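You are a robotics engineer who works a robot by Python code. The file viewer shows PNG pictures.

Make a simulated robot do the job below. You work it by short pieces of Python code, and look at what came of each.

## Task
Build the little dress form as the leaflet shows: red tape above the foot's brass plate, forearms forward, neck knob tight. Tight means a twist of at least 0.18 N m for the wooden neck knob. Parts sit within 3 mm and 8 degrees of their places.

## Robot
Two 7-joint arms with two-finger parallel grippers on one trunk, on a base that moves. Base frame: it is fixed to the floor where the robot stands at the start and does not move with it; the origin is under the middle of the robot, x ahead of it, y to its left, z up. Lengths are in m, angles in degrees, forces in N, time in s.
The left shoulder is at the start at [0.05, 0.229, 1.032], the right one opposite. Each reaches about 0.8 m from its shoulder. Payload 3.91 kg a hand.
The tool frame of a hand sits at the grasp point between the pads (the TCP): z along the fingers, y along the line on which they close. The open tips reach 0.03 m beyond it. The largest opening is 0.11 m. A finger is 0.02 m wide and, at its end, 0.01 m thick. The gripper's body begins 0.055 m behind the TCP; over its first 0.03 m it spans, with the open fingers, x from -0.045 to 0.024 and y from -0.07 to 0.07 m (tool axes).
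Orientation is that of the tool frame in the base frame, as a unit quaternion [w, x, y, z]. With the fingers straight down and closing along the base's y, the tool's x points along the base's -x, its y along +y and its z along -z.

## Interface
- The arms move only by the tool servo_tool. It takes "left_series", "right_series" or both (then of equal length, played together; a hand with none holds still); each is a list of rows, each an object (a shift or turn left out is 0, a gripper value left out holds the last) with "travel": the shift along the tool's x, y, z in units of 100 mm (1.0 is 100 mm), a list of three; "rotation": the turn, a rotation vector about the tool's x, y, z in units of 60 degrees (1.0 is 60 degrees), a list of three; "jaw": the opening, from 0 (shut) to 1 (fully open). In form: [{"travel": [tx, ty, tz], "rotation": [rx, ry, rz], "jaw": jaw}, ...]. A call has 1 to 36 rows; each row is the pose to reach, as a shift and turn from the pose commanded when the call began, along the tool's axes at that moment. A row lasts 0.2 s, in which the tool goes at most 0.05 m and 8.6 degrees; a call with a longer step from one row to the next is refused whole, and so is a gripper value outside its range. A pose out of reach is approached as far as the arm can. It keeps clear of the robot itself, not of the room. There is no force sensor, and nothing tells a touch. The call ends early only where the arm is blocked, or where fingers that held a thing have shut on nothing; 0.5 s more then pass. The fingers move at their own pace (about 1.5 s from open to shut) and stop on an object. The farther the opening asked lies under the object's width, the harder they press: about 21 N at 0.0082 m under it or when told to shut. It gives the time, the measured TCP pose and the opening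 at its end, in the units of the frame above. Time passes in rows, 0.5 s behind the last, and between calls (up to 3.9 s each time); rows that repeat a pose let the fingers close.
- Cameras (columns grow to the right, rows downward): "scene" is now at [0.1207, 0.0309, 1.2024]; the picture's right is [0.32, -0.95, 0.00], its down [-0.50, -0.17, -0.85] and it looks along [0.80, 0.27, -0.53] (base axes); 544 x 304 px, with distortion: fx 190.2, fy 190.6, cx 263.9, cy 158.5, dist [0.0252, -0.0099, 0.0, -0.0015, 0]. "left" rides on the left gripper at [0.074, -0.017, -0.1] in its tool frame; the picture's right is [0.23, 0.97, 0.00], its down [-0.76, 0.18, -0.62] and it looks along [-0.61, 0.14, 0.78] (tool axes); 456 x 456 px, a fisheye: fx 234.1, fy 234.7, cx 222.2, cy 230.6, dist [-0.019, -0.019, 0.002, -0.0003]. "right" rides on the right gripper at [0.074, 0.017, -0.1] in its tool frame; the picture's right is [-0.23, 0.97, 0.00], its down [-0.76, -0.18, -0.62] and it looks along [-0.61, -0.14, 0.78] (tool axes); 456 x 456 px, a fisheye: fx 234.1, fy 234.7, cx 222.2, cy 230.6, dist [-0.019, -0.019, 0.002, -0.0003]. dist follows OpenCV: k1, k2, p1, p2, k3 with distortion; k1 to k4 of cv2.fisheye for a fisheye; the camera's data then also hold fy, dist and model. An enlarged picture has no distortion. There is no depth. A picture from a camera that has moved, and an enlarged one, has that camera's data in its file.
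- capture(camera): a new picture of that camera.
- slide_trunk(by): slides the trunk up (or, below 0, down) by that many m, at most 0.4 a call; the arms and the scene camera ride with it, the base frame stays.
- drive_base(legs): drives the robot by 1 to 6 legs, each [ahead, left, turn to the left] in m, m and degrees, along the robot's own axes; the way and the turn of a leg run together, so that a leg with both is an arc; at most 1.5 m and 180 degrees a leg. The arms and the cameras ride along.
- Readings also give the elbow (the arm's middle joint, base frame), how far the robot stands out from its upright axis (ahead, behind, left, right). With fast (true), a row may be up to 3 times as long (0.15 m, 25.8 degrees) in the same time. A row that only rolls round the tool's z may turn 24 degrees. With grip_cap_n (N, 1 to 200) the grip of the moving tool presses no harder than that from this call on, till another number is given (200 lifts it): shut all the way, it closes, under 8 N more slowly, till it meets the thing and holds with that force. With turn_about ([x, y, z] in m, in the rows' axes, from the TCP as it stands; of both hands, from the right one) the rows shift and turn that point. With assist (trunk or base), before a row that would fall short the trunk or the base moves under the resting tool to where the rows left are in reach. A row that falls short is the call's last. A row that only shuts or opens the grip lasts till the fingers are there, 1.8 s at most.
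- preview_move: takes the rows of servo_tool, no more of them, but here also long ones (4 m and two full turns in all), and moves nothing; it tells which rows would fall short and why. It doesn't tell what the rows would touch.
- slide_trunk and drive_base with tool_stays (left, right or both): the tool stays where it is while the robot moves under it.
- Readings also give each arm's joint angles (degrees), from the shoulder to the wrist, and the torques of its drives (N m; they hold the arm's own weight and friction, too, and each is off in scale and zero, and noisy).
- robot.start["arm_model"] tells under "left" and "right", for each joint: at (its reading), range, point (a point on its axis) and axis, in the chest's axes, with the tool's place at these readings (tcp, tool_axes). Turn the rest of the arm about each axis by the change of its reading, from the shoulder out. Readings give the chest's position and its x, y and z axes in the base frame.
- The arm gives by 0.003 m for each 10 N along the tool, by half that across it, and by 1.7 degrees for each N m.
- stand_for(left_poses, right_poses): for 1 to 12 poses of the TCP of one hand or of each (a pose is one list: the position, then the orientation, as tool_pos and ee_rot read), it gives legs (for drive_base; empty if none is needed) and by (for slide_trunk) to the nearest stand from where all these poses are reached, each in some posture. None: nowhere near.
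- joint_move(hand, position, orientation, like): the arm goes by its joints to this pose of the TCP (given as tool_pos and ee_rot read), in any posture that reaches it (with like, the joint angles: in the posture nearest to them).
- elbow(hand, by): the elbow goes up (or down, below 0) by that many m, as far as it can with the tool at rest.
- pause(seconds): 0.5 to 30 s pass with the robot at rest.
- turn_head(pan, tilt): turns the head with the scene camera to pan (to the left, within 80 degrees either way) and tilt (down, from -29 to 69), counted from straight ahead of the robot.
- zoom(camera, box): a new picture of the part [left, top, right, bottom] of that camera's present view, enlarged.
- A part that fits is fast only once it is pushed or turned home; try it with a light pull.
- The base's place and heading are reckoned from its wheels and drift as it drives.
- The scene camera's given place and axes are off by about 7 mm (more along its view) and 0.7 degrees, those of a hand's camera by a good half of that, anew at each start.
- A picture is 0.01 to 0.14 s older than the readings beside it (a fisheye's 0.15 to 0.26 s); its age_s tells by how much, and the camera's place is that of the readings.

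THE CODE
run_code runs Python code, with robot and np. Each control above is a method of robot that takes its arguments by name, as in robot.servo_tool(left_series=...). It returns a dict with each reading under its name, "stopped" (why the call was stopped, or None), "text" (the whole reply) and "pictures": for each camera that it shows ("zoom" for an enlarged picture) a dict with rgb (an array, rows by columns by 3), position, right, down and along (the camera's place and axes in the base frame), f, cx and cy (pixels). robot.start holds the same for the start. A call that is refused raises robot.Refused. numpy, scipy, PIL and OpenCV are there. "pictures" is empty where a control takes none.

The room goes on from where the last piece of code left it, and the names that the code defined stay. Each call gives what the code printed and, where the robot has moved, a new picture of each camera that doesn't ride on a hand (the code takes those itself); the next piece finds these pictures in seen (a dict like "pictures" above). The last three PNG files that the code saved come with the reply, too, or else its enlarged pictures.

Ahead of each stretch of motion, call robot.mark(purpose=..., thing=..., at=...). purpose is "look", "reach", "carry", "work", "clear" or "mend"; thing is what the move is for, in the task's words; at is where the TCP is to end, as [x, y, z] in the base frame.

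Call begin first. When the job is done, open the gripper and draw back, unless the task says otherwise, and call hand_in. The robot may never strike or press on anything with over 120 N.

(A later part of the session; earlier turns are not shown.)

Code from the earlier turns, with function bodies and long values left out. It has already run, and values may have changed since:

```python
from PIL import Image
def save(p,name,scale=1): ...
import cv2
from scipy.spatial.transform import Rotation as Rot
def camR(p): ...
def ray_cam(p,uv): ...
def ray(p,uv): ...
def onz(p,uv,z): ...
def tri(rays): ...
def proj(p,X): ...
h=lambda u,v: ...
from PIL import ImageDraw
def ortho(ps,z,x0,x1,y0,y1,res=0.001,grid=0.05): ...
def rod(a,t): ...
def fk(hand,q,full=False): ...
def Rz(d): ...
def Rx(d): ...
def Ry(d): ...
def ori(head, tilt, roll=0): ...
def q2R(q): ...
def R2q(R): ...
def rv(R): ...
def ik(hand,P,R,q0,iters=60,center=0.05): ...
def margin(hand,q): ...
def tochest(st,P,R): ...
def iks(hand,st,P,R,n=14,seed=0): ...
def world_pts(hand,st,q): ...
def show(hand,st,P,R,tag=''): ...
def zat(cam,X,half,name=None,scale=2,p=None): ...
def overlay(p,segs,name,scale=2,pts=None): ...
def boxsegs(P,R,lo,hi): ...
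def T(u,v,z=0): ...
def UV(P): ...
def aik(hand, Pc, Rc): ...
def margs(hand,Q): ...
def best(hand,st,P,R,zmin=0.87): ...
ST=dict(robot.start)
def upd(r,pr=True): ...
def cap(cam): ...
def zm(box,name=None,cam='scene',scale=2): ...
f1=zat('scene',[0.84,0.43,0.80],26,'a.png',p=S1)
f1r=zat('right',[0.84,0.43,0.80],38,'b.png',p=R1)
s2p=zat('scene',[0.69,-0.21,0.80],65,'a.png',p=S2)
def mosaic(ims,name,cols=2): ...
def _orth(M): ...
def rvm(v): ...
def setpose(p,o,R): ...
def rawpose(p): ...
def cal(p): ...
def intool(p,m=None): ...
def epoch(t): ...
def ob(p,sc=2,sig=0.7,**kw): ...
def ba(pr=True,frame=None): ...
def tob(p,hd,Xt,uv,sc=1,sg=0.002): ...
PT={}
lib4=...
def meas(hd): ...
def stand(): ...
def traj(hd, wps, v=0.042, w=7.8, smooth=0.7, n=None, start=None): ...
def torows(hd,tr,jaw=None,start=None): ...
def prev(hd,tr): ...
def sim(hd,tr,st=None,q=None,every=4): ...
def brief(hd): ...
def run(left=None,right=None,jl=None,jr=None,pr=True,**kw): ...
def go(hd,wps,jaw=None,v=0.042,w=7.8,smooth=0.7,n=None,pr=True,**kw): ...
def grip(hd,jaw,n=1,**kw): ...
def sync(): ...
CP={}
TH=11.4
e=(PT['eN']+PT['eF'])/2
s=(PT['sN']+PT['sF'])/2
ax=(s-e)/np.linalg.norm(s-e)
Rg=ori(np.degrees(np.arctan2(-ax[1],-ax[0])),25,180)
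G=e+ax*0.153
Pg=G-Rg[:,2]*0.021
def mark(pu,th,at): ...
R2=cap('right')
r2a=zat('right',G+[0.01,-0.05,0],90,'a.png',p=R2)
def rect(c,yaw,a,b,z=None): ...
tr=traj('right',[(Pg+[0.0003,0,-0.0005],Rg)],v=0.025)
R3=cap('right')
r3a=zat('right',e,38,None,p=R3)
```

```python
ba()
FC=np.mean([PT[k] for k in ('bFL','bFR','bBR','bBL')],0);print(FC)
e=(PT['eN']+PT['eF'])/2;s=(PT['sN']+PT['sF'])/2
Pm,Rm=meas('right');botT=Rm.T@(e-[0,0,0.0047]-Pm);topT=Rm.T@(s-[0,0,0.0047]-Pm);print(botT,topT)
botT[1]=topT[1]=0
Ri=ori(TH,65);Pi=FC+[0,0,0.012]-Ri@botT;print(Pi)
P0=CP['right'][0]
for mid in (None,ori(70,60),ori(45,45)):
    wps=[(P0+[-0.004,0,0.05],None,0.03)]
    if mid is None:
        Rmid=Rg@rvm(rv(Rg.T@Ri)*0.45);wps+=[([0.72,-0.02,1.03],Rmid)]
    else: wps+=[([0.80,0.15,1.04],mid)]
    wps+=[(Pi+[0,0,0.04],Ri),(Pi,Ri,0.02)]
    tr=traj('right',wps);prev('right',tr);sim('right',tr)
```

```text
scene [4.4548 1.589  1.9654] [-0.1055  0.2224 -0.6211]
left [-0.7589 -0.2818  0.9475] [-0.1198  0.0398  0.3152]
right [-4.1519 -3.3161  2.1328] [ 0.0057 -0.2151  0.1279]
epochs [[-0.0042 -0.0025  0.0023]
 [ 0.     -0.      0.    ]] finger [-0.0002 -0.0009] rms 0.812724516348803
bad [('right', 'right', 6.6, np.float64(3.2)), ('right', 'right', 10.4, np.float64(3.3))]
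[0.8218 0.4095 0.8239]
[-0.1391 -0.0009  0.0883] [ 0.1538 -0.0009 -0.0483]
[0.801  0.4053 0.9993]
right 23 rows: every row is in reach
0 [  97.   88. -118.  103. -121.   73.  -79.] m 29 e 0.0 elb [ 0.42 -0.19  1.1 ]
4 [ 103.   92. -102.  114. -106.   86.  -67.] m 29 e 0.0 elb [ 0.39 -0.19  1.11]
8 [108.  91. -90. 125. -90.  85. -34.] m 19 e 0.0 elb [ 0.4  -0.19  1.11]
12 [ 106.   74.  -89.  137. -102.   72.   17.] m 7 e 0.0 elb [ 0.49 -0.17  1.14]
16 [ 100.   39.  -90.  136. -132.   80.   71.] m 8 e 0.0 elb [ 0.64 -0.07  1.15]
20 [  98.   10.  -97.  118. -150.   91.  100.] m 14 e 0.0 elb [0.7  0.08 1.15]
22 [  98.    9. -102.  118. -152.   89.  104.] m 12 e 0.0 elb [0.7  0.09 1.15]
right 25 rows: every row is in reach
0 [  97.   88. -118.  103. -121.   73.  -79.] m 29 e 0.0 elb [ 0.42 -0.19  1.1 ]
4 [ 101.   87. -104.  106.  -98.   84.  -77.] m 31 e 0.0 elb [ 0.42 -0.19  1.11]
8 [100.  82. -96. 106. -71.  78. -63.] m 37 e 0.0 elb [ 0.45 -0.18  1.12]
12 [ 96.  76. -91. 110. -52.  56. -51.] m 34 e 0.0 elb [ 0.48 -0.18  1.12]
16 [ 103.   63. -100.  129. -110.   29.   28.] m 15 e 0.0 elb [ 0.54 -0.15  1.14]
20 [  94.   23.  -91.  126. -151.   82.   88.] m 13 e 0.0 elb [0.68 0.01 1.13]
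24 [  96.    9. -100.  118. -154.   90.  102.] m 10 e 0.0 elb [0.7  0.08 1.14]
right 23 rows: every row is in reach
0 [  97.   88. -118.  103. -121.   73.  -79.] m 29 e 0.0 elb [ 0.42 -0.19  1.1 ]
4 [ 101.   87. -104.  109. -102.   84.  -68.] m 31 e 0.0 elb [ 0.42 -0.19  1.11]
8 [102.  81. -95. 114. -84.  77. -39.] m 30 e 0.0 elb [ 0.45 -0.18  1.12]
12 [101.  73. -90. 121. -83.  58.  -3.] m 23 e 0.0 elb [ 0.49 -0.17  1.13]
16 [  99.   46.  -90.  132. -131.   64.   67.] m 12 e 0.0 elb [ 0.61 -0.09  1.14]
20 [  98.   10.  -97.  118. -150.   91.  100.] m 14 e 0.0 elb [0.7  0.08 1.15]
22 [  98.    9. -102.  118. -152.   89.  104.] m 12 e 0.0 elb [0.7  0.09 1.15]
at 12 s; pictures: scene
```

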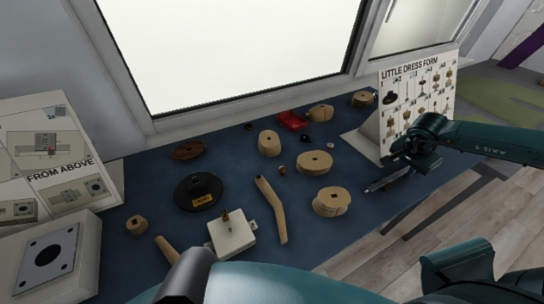

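```python
Rmid=Rg@rvm(rv(Rg.T@Ri)*0.45)
tr=traj('right',[(P0+[-0.004,0,0.05],None,0.025),([0.74,0.0,1.03],Rmid),(Pi+[0,0,0.04],Ri),(Pi,Ri,0.02)],v=0.038,w=7)
for P,R in tr: print(UV(P+R@botT),UV(P+R@topT))
print(UV(PT['leaf']))
```

```text
[ 0.6536 -0.5169  0.803 ] [ 0.6522 -0.1938  0.803 ]
[ 0.6519 -0.5166  0.8247] [ 0.6505 -0.1935  0.8247]
[ 0.6505 -0.5091  0.8444] [ 0.6549 -0.186   0.8502]
[ 0.6506 -0.4845  0.8551] [ 0.6732 -0.1632  0.8809]
[ 0.6519 -0.4552  0.8638] [ 0.6936 -0.1386  0.9133]
[ 0.6543 -0.4246  0.8722] [ 0.7131 -0.1156  0.9463]
[ 0.6579 -0.3927  0.8806] [ 0.7314 -0.0941  0.9798]
[ 0.6628 -0.3597  0.8891] [ 0.7486 -0.0741  1.0134]
[ 0.669  -0.3257  0.8978] [ 0.7643 -0.0554  1.0471]
[ 0.6766 -0.2906  0.907 ] [ 0.7787 -0.038   1.0807]
[ 0.6862 -0.2531  0.9125] [ 0.7923 -0.0195  1.1091]
[ 0.699  -0.2104  0.9074] [0.8061 0.0042 1.1239]
[ 0.7133 -0.1662  0.9001] [0.8192 0.0286 1.1352]
[ 0.7286 -0.1216  0.8937] [0.8311 0.0525 1.1458]
[ 0.745  -0.0769  0.888 ] [0.8418 0.0759 1.1558]
[ 0.7623 -0.032   0.8832] [0.8513 0.0989 1.1649]
[0.7806 0.0128 0.8794] [0.8596 0.1216 1.1732]
[0.7997 0.0575 0.8765] [0.8669 0.1442 1.1805]
[0.8196 0.102  0.8747] [0.8731 0.1668 1.1867]
[0.8403 0.1461 0.8739] [0.8783 0.1895 1.1919]
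[0.8616 0.1898 0.8742] [0.8826 0.2124 1.1959]
[0.8807 0.2276 0.8731] [0.8857 0.2328 1.1961]
[0.8865 0.239  0.8598] [0.8865 0.239  1.1829]
[0.8865 0.239  0.8425] [0.8865 0.239  1.1656]
[0.8865 0.239  0.8359] [0.8865 0.239  1.1591]
[ 0.7027 -0.3182  0.7779]
at 12 s; pictures: none, as the robot has not moved
```

```python
mark('carry','post',Pi-[0,0,0.045])
run(right=tr)
R4=cap('right');L4=cap('left')
def postsegs(P,R,bot=None,top=None,a=0.0094,b=0.016):
    bot=botT if bot is None else bot;top=topT if top is None else top
    z=top-bot;Ln=np.linalg.norm(z);z=z/Ln;y=np.array([0,1.,0]);x=np.cross(y,z)
    return boxsegs(P+R@bot,R@np.stack([x,y,z],1),(-a/2,-b/2,0),(a/2,b/2,0.03))
segs=[(rect(FC,TH,0.036,0.043),(0,255,0))]+postsegs(*meas('right'))
r4=zat('right',FC,38,None,p=R4);overlay(cal(r4),segs,'a.png')
l4=zat('left',FC+[0,0,0.01],25,None,p=L4);overlay(cal(l4),segs,'b.png');save(L4,'c.png',2)
```

```text
t 17.7 right P [0.7998 0.4047 0.9985] err mm [-1.2 -0.6 -0.8] rot [-0.06  0.1  -0.  ] w 0.0156
   q [98.9, 8.3, -102.5, 118.2, -151.7, 89.2, 105.1] elb [0.7011, 0.0872, 1.1522] chest [0.3485, 0.3509, 1.1081]
   tq [12.55, 2.42, 6.55, -0.72, -1.21, 0.27, -0.01]
at 18 s; pictures: scene, a.png, b.png, c.png
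```

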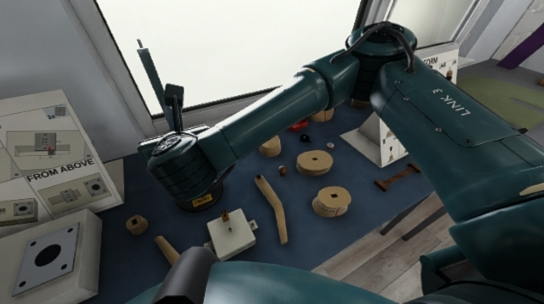

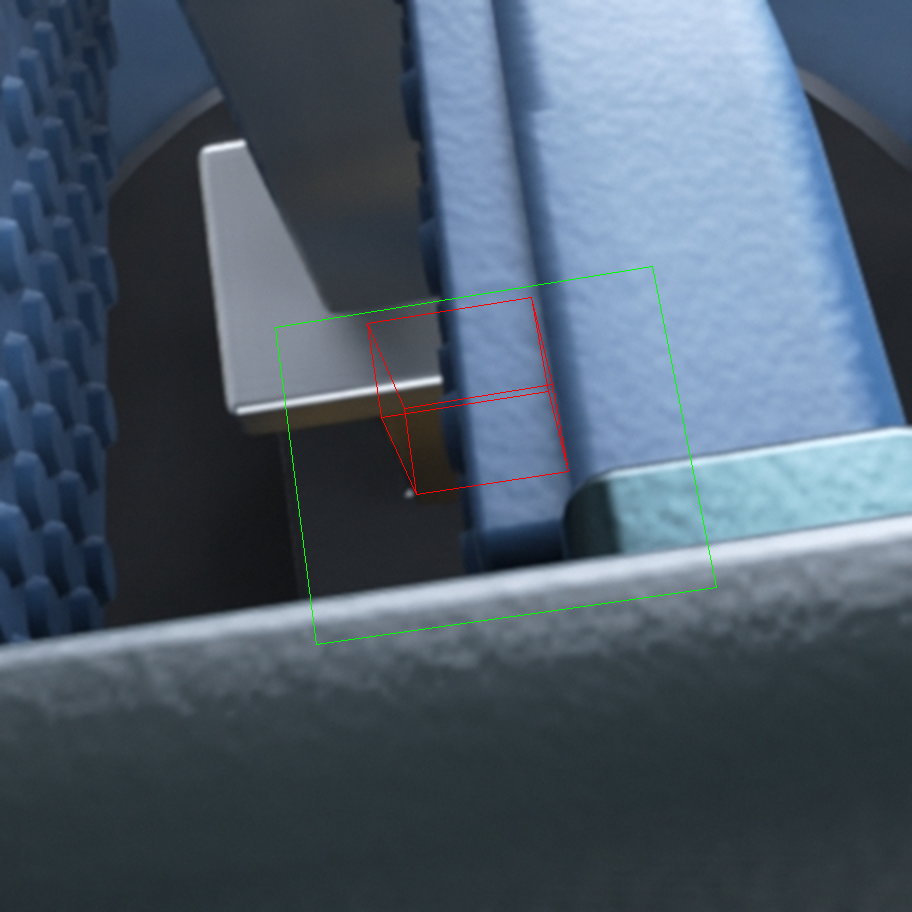

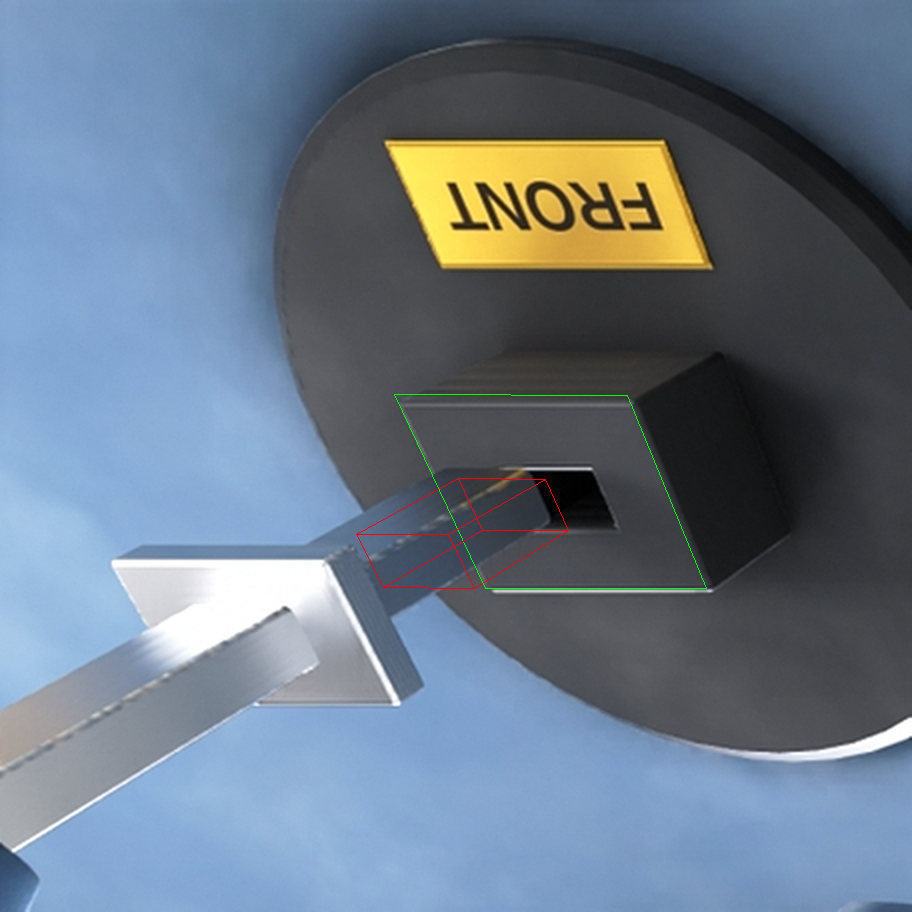

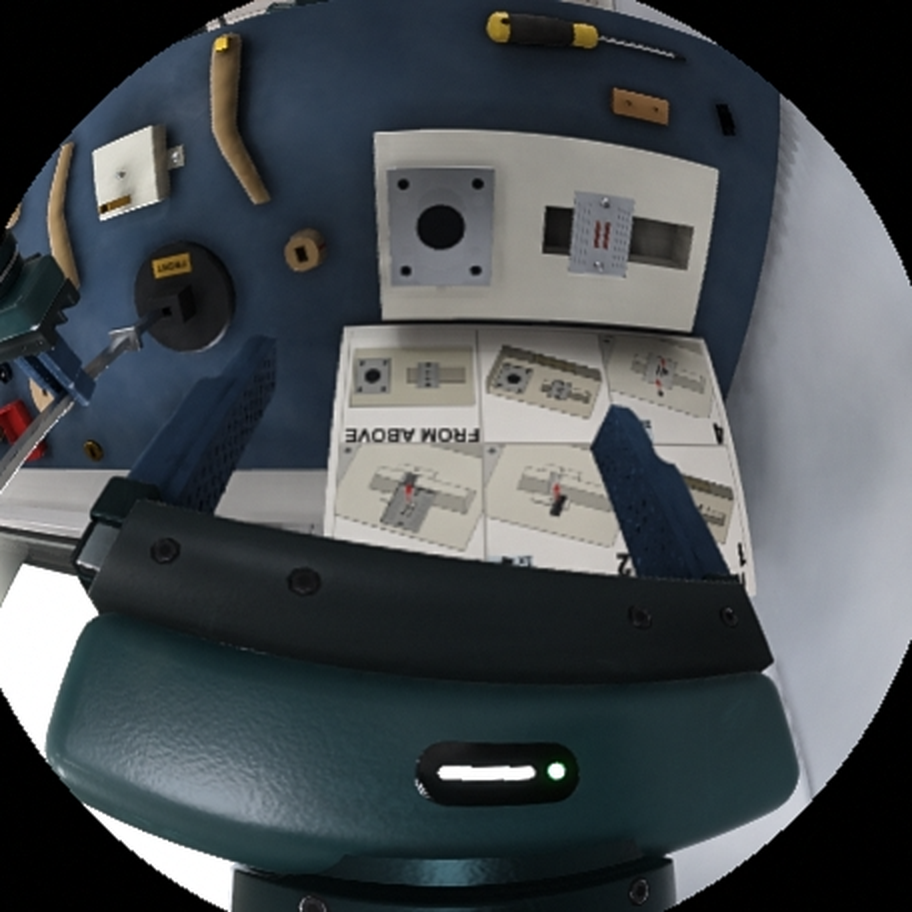

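```python
def crop(p,c,half,name=None,sc=2,out=900,gamma=1.0,segs=(),stretch=True,step=None):
    # c, half in displayed (sc x) coordinates; ticks are labelled in the same coordinates
    k=out/(2*half);M=np.array([[1/(k*sc),0,(c[0]-half+.5)/sc-.5],[0,1/(k*sc),(c[1]-half+.5)/sc-.5]])
    a=cv2.warpAffine(p['rgb'],M,(out,out),flags=cv2.INTER_CUBIC|cv2.WARP_INVERSE_MAP).astype(float)
    if stretch:
        lo,hi=np.percentile(a,[0.5,99.5 if stretch is True else stretch]);a=np.clip((a-lo)/(hi-lo),0,1)*255
    im=Image.fromarray((255*(a/255)**gamma).astype(np.uint8));d=ImageDraw.Draw(im,'RGBA')
    step=step or (10 if half<=50 else 20 if half<=130 else 50)
    for x in np.arange(np.ceil((c[0]-half)/step)*step,c[0]+half,step):
        u=(x-c[0]+half)*k;d.line([(u,0),(u,8)],fill=(255,255,0));d.text((u+2,8),str(int(x)),fill=(255,255,0))
        for y in np.arange(np.ceil((c[1]-half)/step)*step,c[1]+half,step):
            v=(y-c[1]+half)*k;d.point([(u,v),(u+1,v),(u,v+1),(u-1,v),(u,v-1)],fill=(255,255,0))
    for y in np.arange(np.ceil((c[1]-half)/step)*step,c[1]+half,step):
        v=(y-c[1]+half)*k;d.line([(0,v),(8,v)],fill=(255,255,0));d.text((10,v-4),str(int(y)),fill=(255,255,0))
    for s in segs:
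        col=(255,0,0)
        if isinstance(s,tuple): s,col=s
        uv=(((proj(p,s)+.5)*sc-.5)-np.array(c)+half)*k;d.line([tuple(x) for x in uv],fill=col)
    if name: im.save(name)
    CR[name]=lambda u,v,c=c,half=half,k=k:(c[0]-half+u/k,c[1]-half+v/k)
    return im
CR={}
crop(r4,(370,490),110,'a.png',stretch=70);crop(l4,(525,495),110,'b.png',stretch=90)
s4=zat('scene',[0.82,0.41,1.12],40,None)
P,R=meas('right');overlay(cal(s4),postsegs(P,R,topT,botT),'c.png')
```

```text
at 18 s; pictures: a.png, b.png, c.png
```

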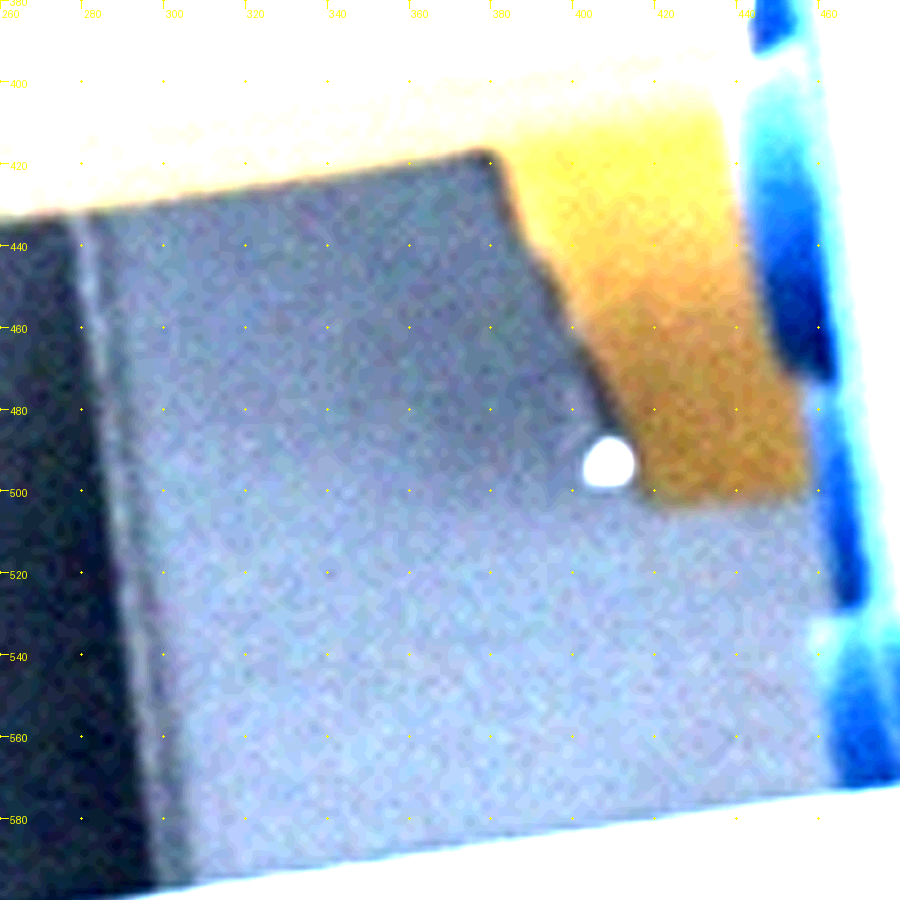

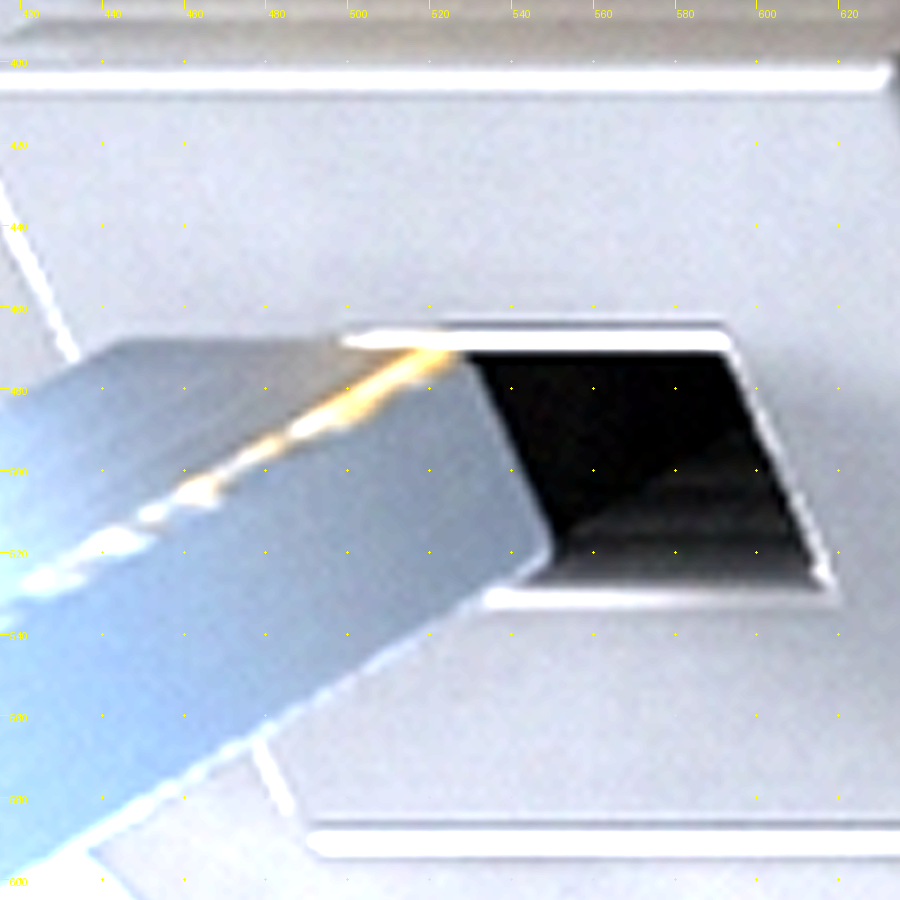

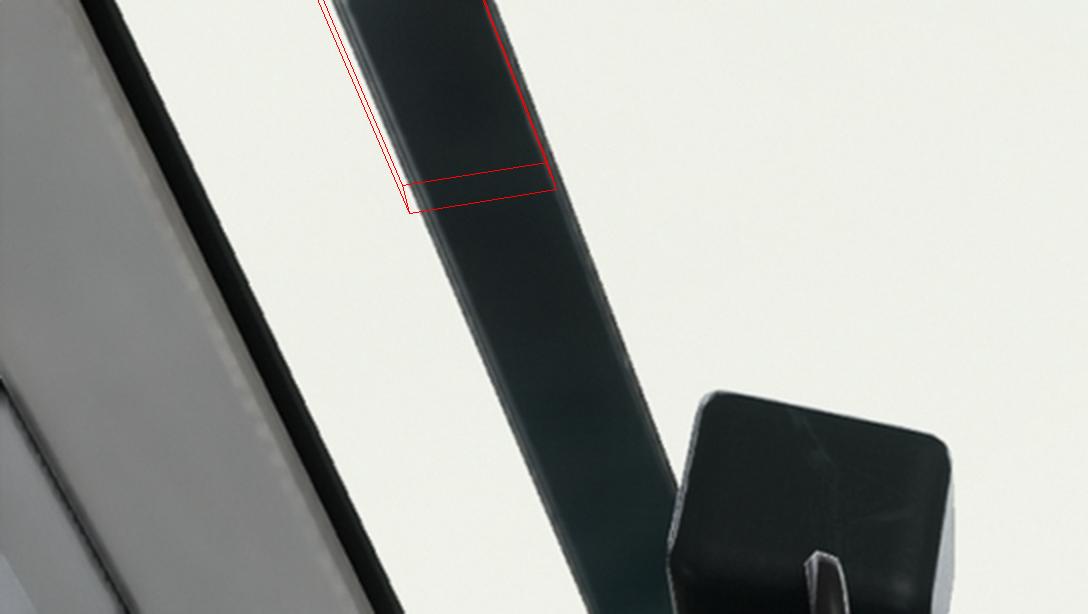

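```python
ob(l4,pFL=(665,139),pFR=(384,140),pBR=(440,269),pBL=(715,270),bFL=(633,403),bFR=(400,403),bBL=(712,592),bBR=(492,592),hFR=(498,467.5))
ob(r4,hFR=(409,493));ob(f1r,hFR=(297,494));ob(f1,hFR=(682,368))
ba()
cr,cl=cal(r4),cal(l4)
H_,e1=tri([ray(cr,h(409,493)),ray(cl,h(498,467.5))]);B_,e2=tri([ray(cr,h(418.5,505.5)),ray(cl,h(442,467.5))]);print(UV(H_),UV(B_),e1,e2)
Hs=np.array([UV(onz(cl,h(*uv),H_[2])) for uv in [(498,467.5),(593,467.5),(620,530)]]);Bs=np.array([UV(onz(cl,h(*uv),B_[2])) for uv in [(442,467.5),(528,467.5),(552,521)]])
print(Hs,Bs);off=(Hs[0]+Hs[2])/2-(Bs[0]+Bs[2])/2;print(off*1000)
for k in ('pFL','pFR','pBL','pBR'):print(UV(PT[k]))
```

```text
scene [ 3.6588  0.331  -0.3037] [-0.1142  0.0459 -0.6119]
left [-1.1695  0.3674  0.251 ] [-0.0607  0.1836  0.3933]
right [-5.1034 -2.4658  1.1863] [0.1323 0.1697 0.0831]
epochs [[-0.0052 -0.0021  0.0027]
 [ 0.     -0.     -0.    ]] finger [-0.0002 -0.0018] rms 0.8472900271356285
bad [('right', 'right', 10.4, np.float64(3.3))]
[0.8801 0.2334 0.8265] [0.876  0.2319 0.8385] [7.16542738163418e-05, 7.16542738159878e-05] [0.0003768129155940786, 0.00037681291559403524]
[[0.8801 0.2334 0.8265]
 [0.88   0.2512 0.8265]
 [0.8916 0.2513 0.8265]] [[0.8764 0.2318 0.8385]
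 [0.8764 0.2474 0.8385]
 [0.886  0.2475 0.8385]]
[  4.5991   2.6819 -11.9472]
[0.831  0.2678 0.7933]
[0.8312 0.2156 0.7928]
[0.8533 0.2681 0.7932]
[0.8532 0.2158 0.7933]
at 18 s; pictures: none, as the robot has not moved
```

```python
def rel(hd,du=0,dv=0,dz=0): return CP[hd][0]+T(du,dv,dz)/1000
go('right',[(rel('right',4.7,2.7,-9.5),None)],v=0.008,smooth=0.4)
r5=zat('right',FC,38,None,p=R4);l5=zat('left',FC+[0,0,0.01],25,None,p=L4)
crop(r5,(370,490),110,'a.png',stretch=80);crop(l5,(525,495),110,'b.png',stretch=97)
```

```text
t 18.6 right P [0.8038 0.4088 0.9917] err mm [-1.3 -0.1  1.9] rot [-0.06  0.1  -0.  ] w 0.0156
   q [97.9, 7.7, -103.3, 116.8, -152.8, 88.4, 105.2] elb [0.6983, 0.0923, 1.1457] chest [0.3485, 0.3508, 1.1081]
   tq [12.46, 2.66, 6.01, -0.73, -1.28, 0.31, -0.02]
at 19 s; pictures: scene, a.png, b.png
```

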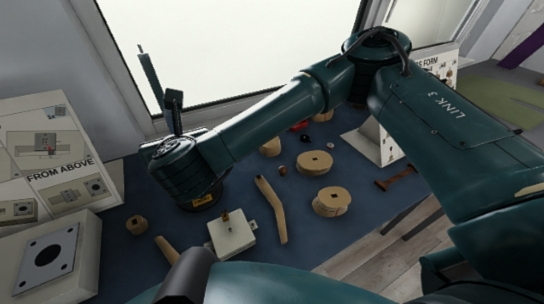

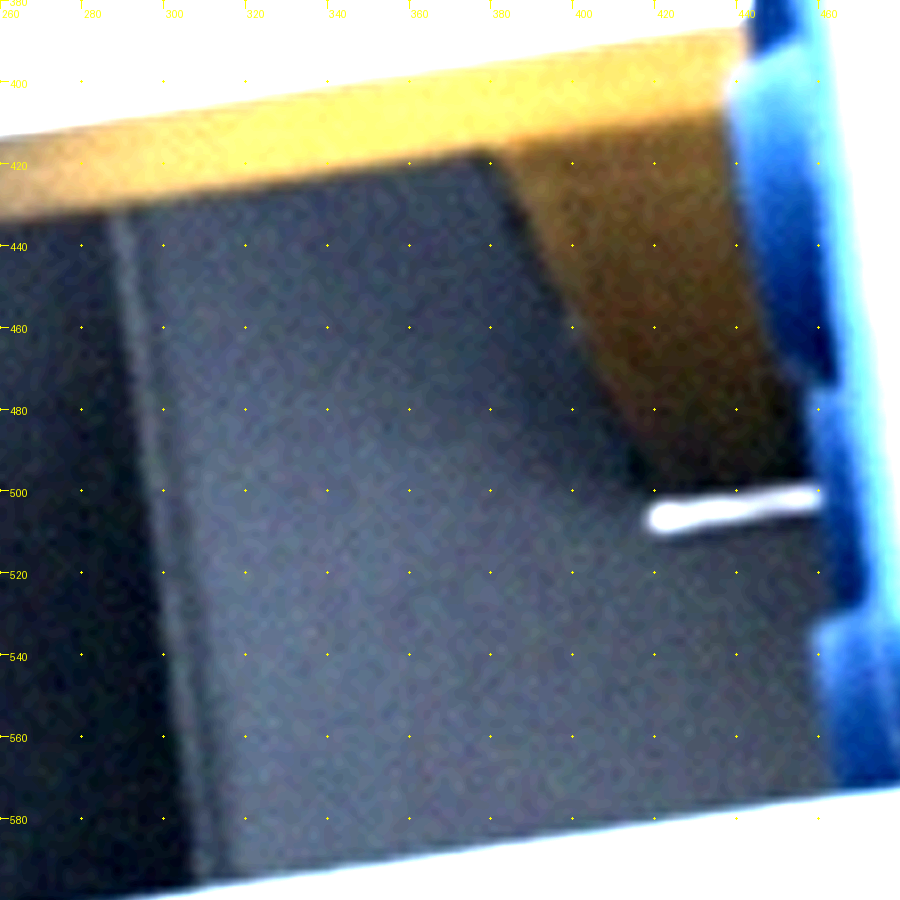

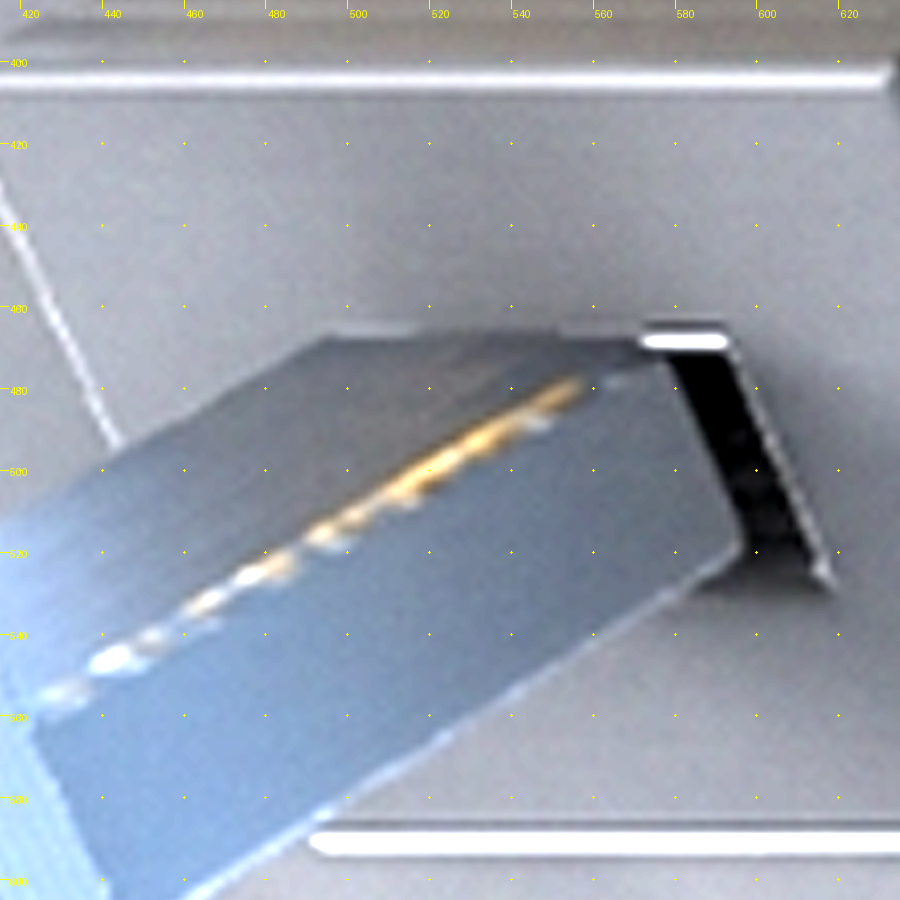

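```python
ob(l5,pFL=(665,139),pFR=(384,140),pBR=(440,269),pBL=(715,270),bFL=(633,403),bFR=(400,403),bBL=(712,592),bBR=(492,592),hFR=(498,467.5))
ob(r5,hFR=(422,506.5));ba(False)
cr,cl=cal(r5),cal(l5)
H_,e1=tri([ray(cr,h(422,506.5)),ray(cl,h(498,467.5))]);B_,e2=tri([ray(cr,h(419.5,504.5)),ray(cl,h(491,467.5))]);print(UV(H_),UV(B_),e1,e2)
Hs=np.array([UV(onz(cl,h(*uv),H_[2])) for uv in [(498,467.5),(593,467.5),(620,530)]]);Bs=np.array([UV(onz(cl,h(*uv),B_[2])) for uv in [(491,467.5),(576,467.5),(599,519.5)]])
print(Hs,Bs);off=(Hs[0]+Hs[2])/2-(Bs[0]+Bs[2])/2;print(off*1000)
for c in (cr,cl): print([(2*(proj(c,H_+T(*d)/1000)-proj(c,H_))[0]).round(1) for d in np.eye(3)])
print(r4['position'],r5['position'],r4['cx'],r5['cx'])
st=stand()
for q in (r4['st']['right_joint angles'],ST['right_joint angles']): print(fk('right',q)[0])
```

```text
[0.8794 0.2364 0.8294] [0.8789 0.2366 0.8314] [4.8160942050594027e-05, 4.816094205061016e-05] [0.00021083383678910107, 0.00021083383678886878]
[[0.8793 0.2365 0.8294]
 [0.8793 0.254  0.8294]
 [0.8908 0.2542 0.8294]] [[0.8787 0.2366 0.8314]
 [0.8787 0.2522 0.8314]
 [0.8882 0.2524 0.8314]]
[ 1.5961  0.8243 -1.9828]
[array([-1.5, -9.4]), array([-9.5,  1.5]), array([-0.9, -2.3])]
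[array([2.5, 5.5]), array([5.4, 0. ]), array([-3.1,  1.7])]
[0.7462 0.3772 1.1082] [0.7485 0.3804 1.1   ] 66.0 66.0
[ 0.4502  0.0664 -0.1085]
[ 0.4544  0.0699 -0.1169]
at 19 s; pictures: none, as the robot has not moved
```

```python
go('right',[(rel('right',1.4,0.8,0),None,0.002),(rel('right',1.4,0.8,-8),None,0.004)],smooth=0.2)
r6=zat('right',FC,38,None,p=R4);l6=zat('left',FC+[0,0,0.01],25,None,p=L4)
crop(r6,(370,490),110,'a.png',stretch=80);crop(l6,(525,495),110,'b.png',stretch=97)
```

```text
t 19.9 right P [0.806  0.4104 0.9837] err mm [-0.3  0.4  1.9] rot [-0.3  -0.08 -0.03] w 0.0156
   q [97.1, 7.2, -104.2, 116.2, -153.9, 88.4, 105.5] elb [0.6982, 0.0925, 1.1413] chest [0.3483, 0.3507, 1.1081]
   tq [11.24, 1.18, 5.5, 0.02, -0.75, -0.03, 0.18]
at 20 s; pictures: scene, a.png, b.png
```

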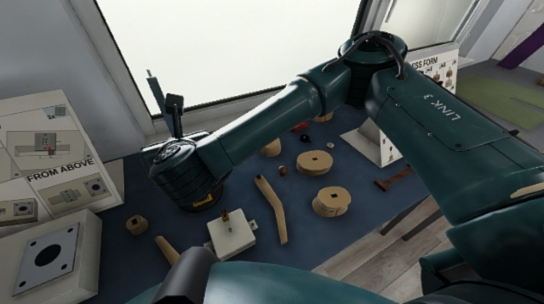

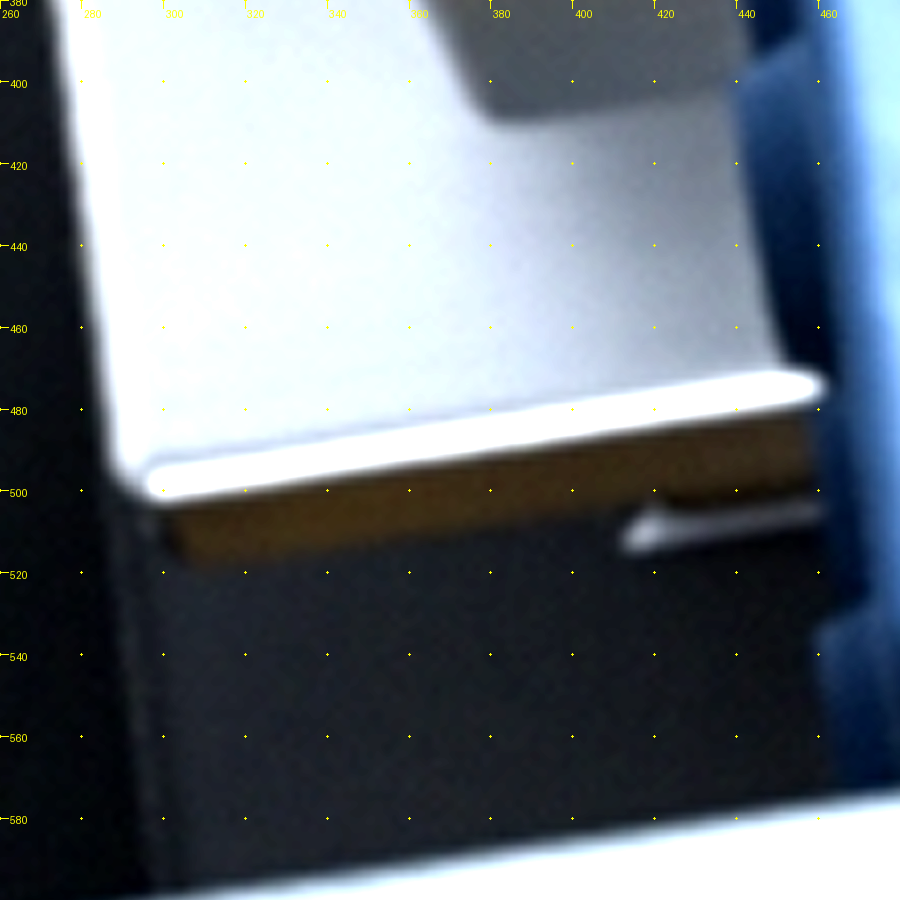

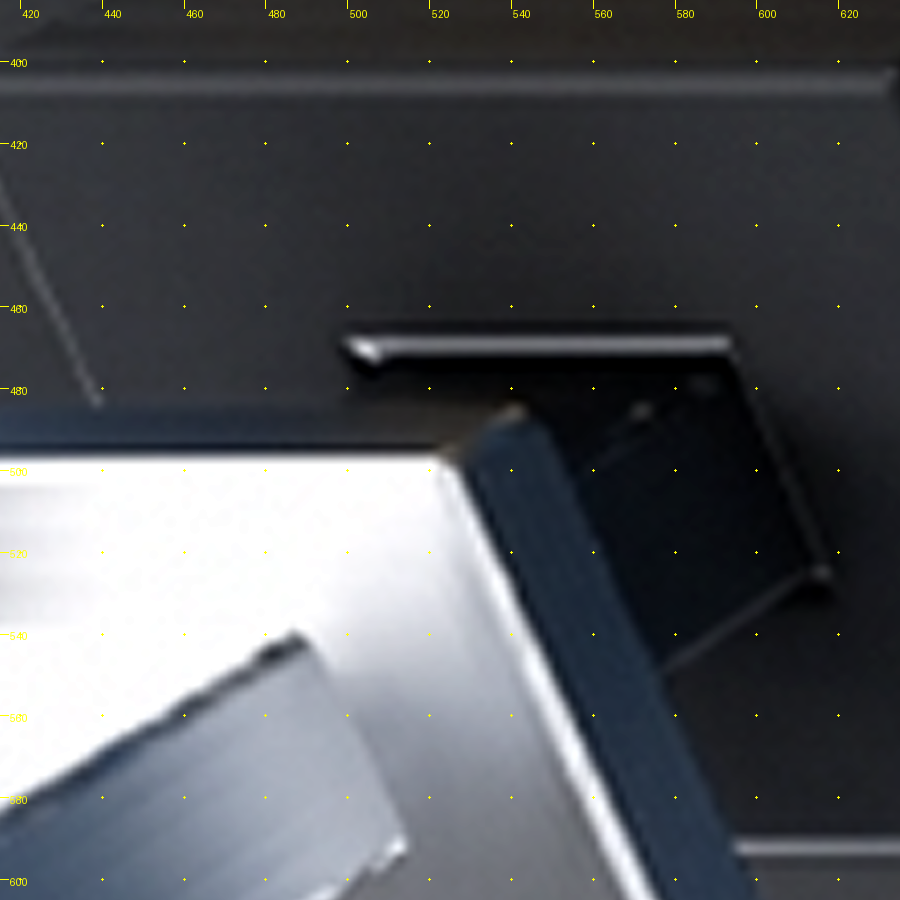

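```python
save(l6,'a.png',2);save(r6,'b.png',2);S6=cap('scene');s6=zat('scene',[0.82,0.41,1.10],50,'c.png',p=S6)
```

```text
at 20 s; pictures: a.png, b.png, c.png
```

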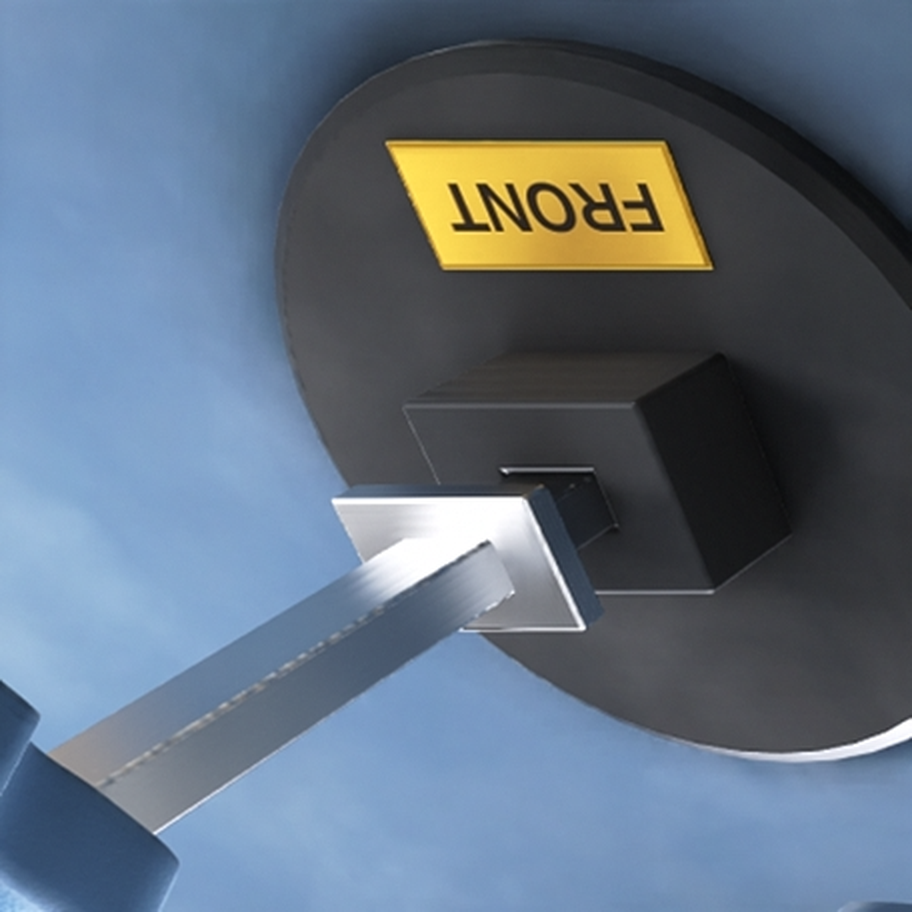

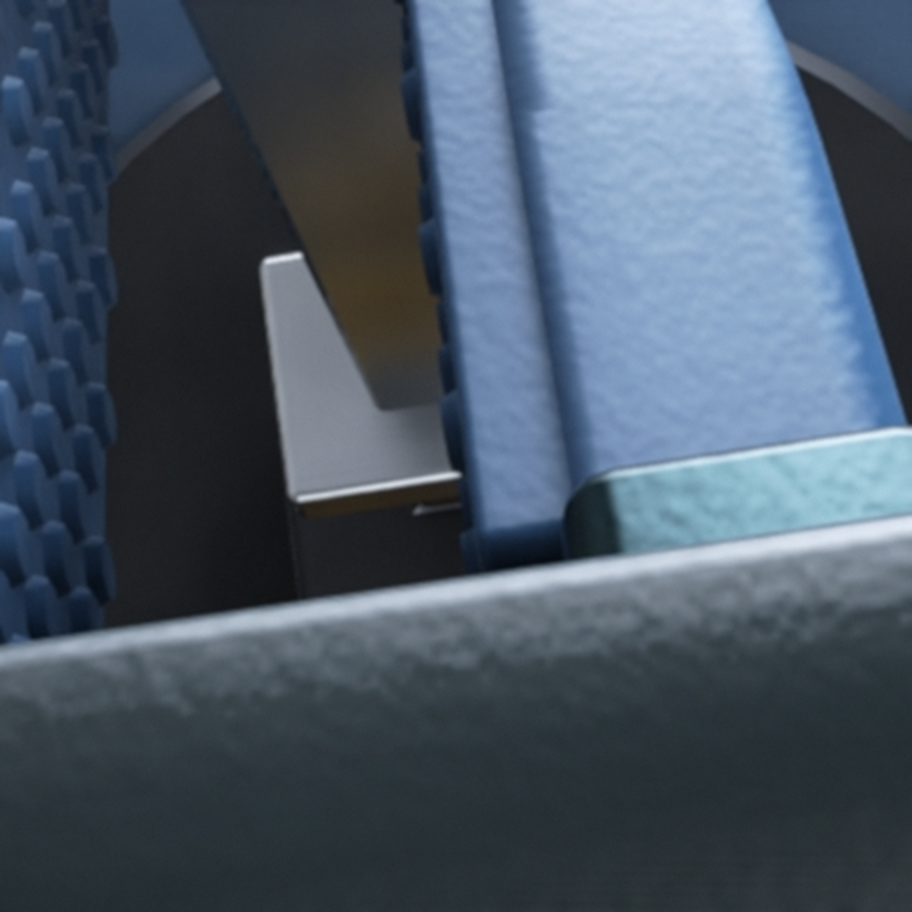

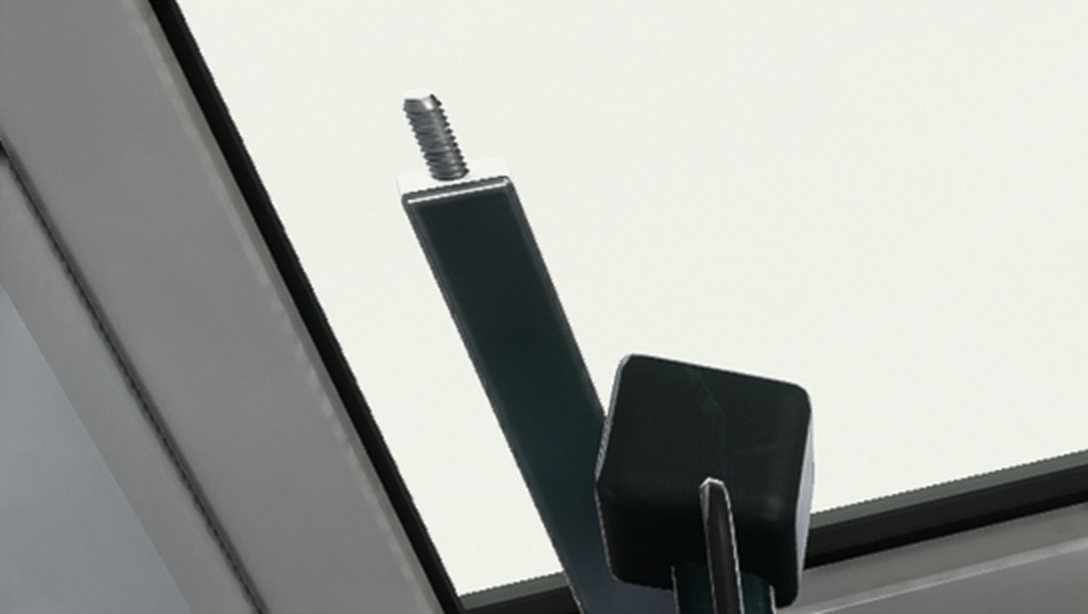

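```python
mark('work','post',rel('right',0,0,-5))
go('right',[(rel('right',0,0,-5),None,0.003)],smooth=0.2)
s7=zat('scene',[0.82,0.41,1.10],50,'a.png',p=S6);l7=zat('left',FC+[0,0,0.01],25,'b.png',p=L4)
```

```text
t 20.7 right P [0.8054 0.4101 0.9812] err mm [-0.9  0.1  4.4] rot [-0.44 -0.25  0.01] w 0.0156
   q [96.8, 7.1, -104.5, 115.9, -154.5, 88.4, 105.5] elb [0.6982, 0.0935, 1.14] chest [0.3478, 0.3506, 1.1083]
   tq [8.99, 1.44, 3.81, 0.51, -0.01, -0.42, 0.29]
at 21 s; pictures: scene, a.png, b.png
```

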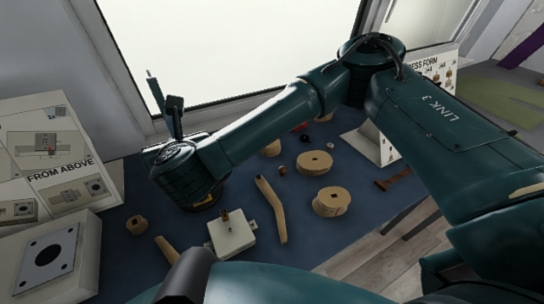

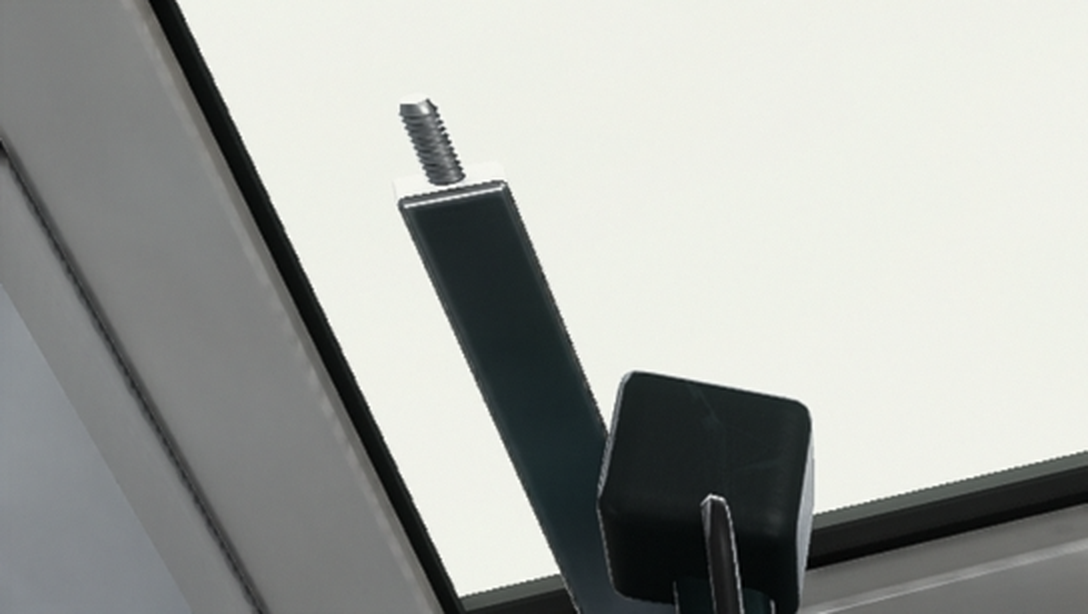

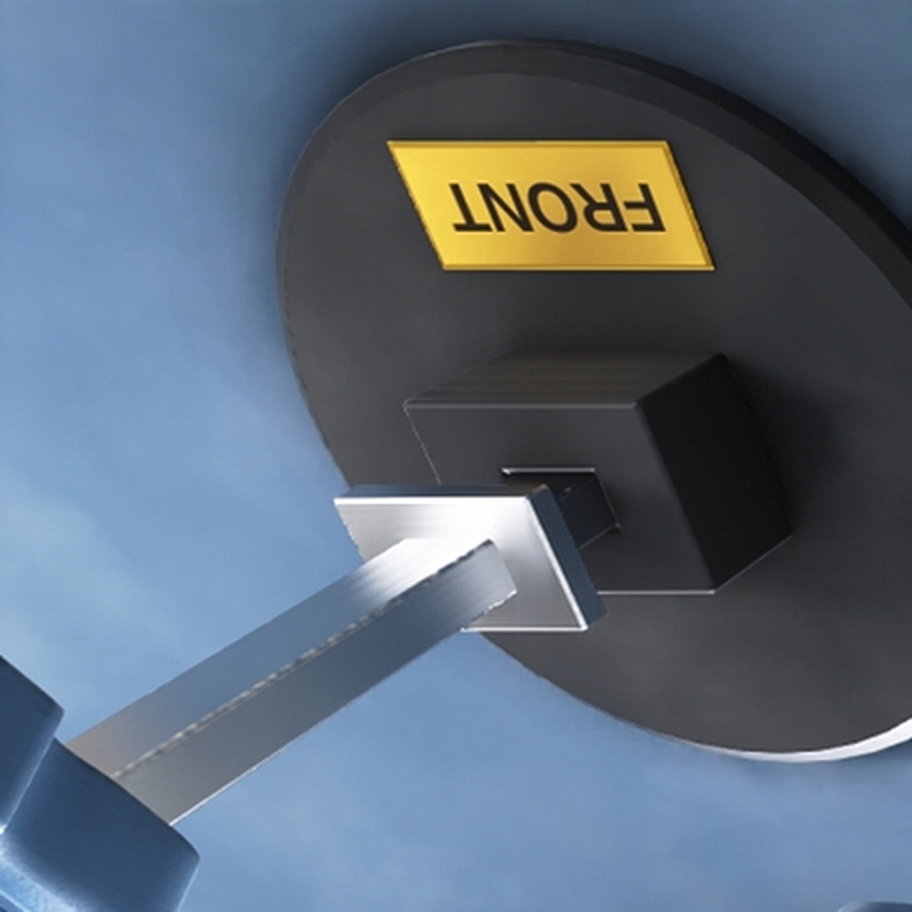

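```python
def wrench(hd,tq,tq0,q=None):
    p,Rt,pts,axs=fk(hd,ST[hd+'_joint angles'] if q is None else q,True);J=np.cross(axs,p+Rt[:,2]*0.015-pts)
    w=1/np.array([.6,.6,.5,.5,.1,.1,.1]);F=np.linalg.lstsq(J*w[:,None],(np.array(tq)-tq0)*w,rcond=None)[0]
    return UV(Rz(stand()[2])@F)
tq0=r5['st']['right_joint torques']
for p in (r4,r6,s7): print(wrench('right',p['st']['right_joint torques'],tq0))
go('right',[(rel('right',0,0,9),None,0.004)],smooth=0.2)
print(wrench('right',ST['right_joint torques'],tq0))
s8=zat('scene',[0.82,0.41,1.10],50,'a.png',p=S6);l8=zat('left',FC+[0,0,0.01],25,'b.png',p=L4)
def onaxis(p,uv,xy):
    return tri([ray(p,uv),(np.array([xy[0],xy[1],0.]),np.array([0,0,1.]))])
cl=cal(l7);hb=onz(cl,h(617,527),0.826);print(onaxis(cl,h(516,593),hb))
```

```text
[-0.7665  0.1424  0.1782]
[-2.253   1.0123 -2.1505]
[-1.4688  1.7037 -7.0552]
t 21.7 right P [0.8057 0.4102 0.9864] err mm [-0.6  0.2  0.6] rot [-0.31  0.08 -0.03] w 0.0156
   q [97.2, 7.4, -103.7, 116.1, -153.5, 88.3, 105.0] elb [0.7007, 0.0919, 1.1397] chest [0.3485, 0.3508, 1.1081]
   tq [13.24, 1.86, 7.24, -0.31, -1.27, 0.13, 0.1]
[-2.355   0.8689  1.2887]
(array([0.8251, 0.4223, 0.8604]), [0.00017209956904282812, 0.00017209956904265915])
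at 22 s; pictures: scene, a.png, b.png
```

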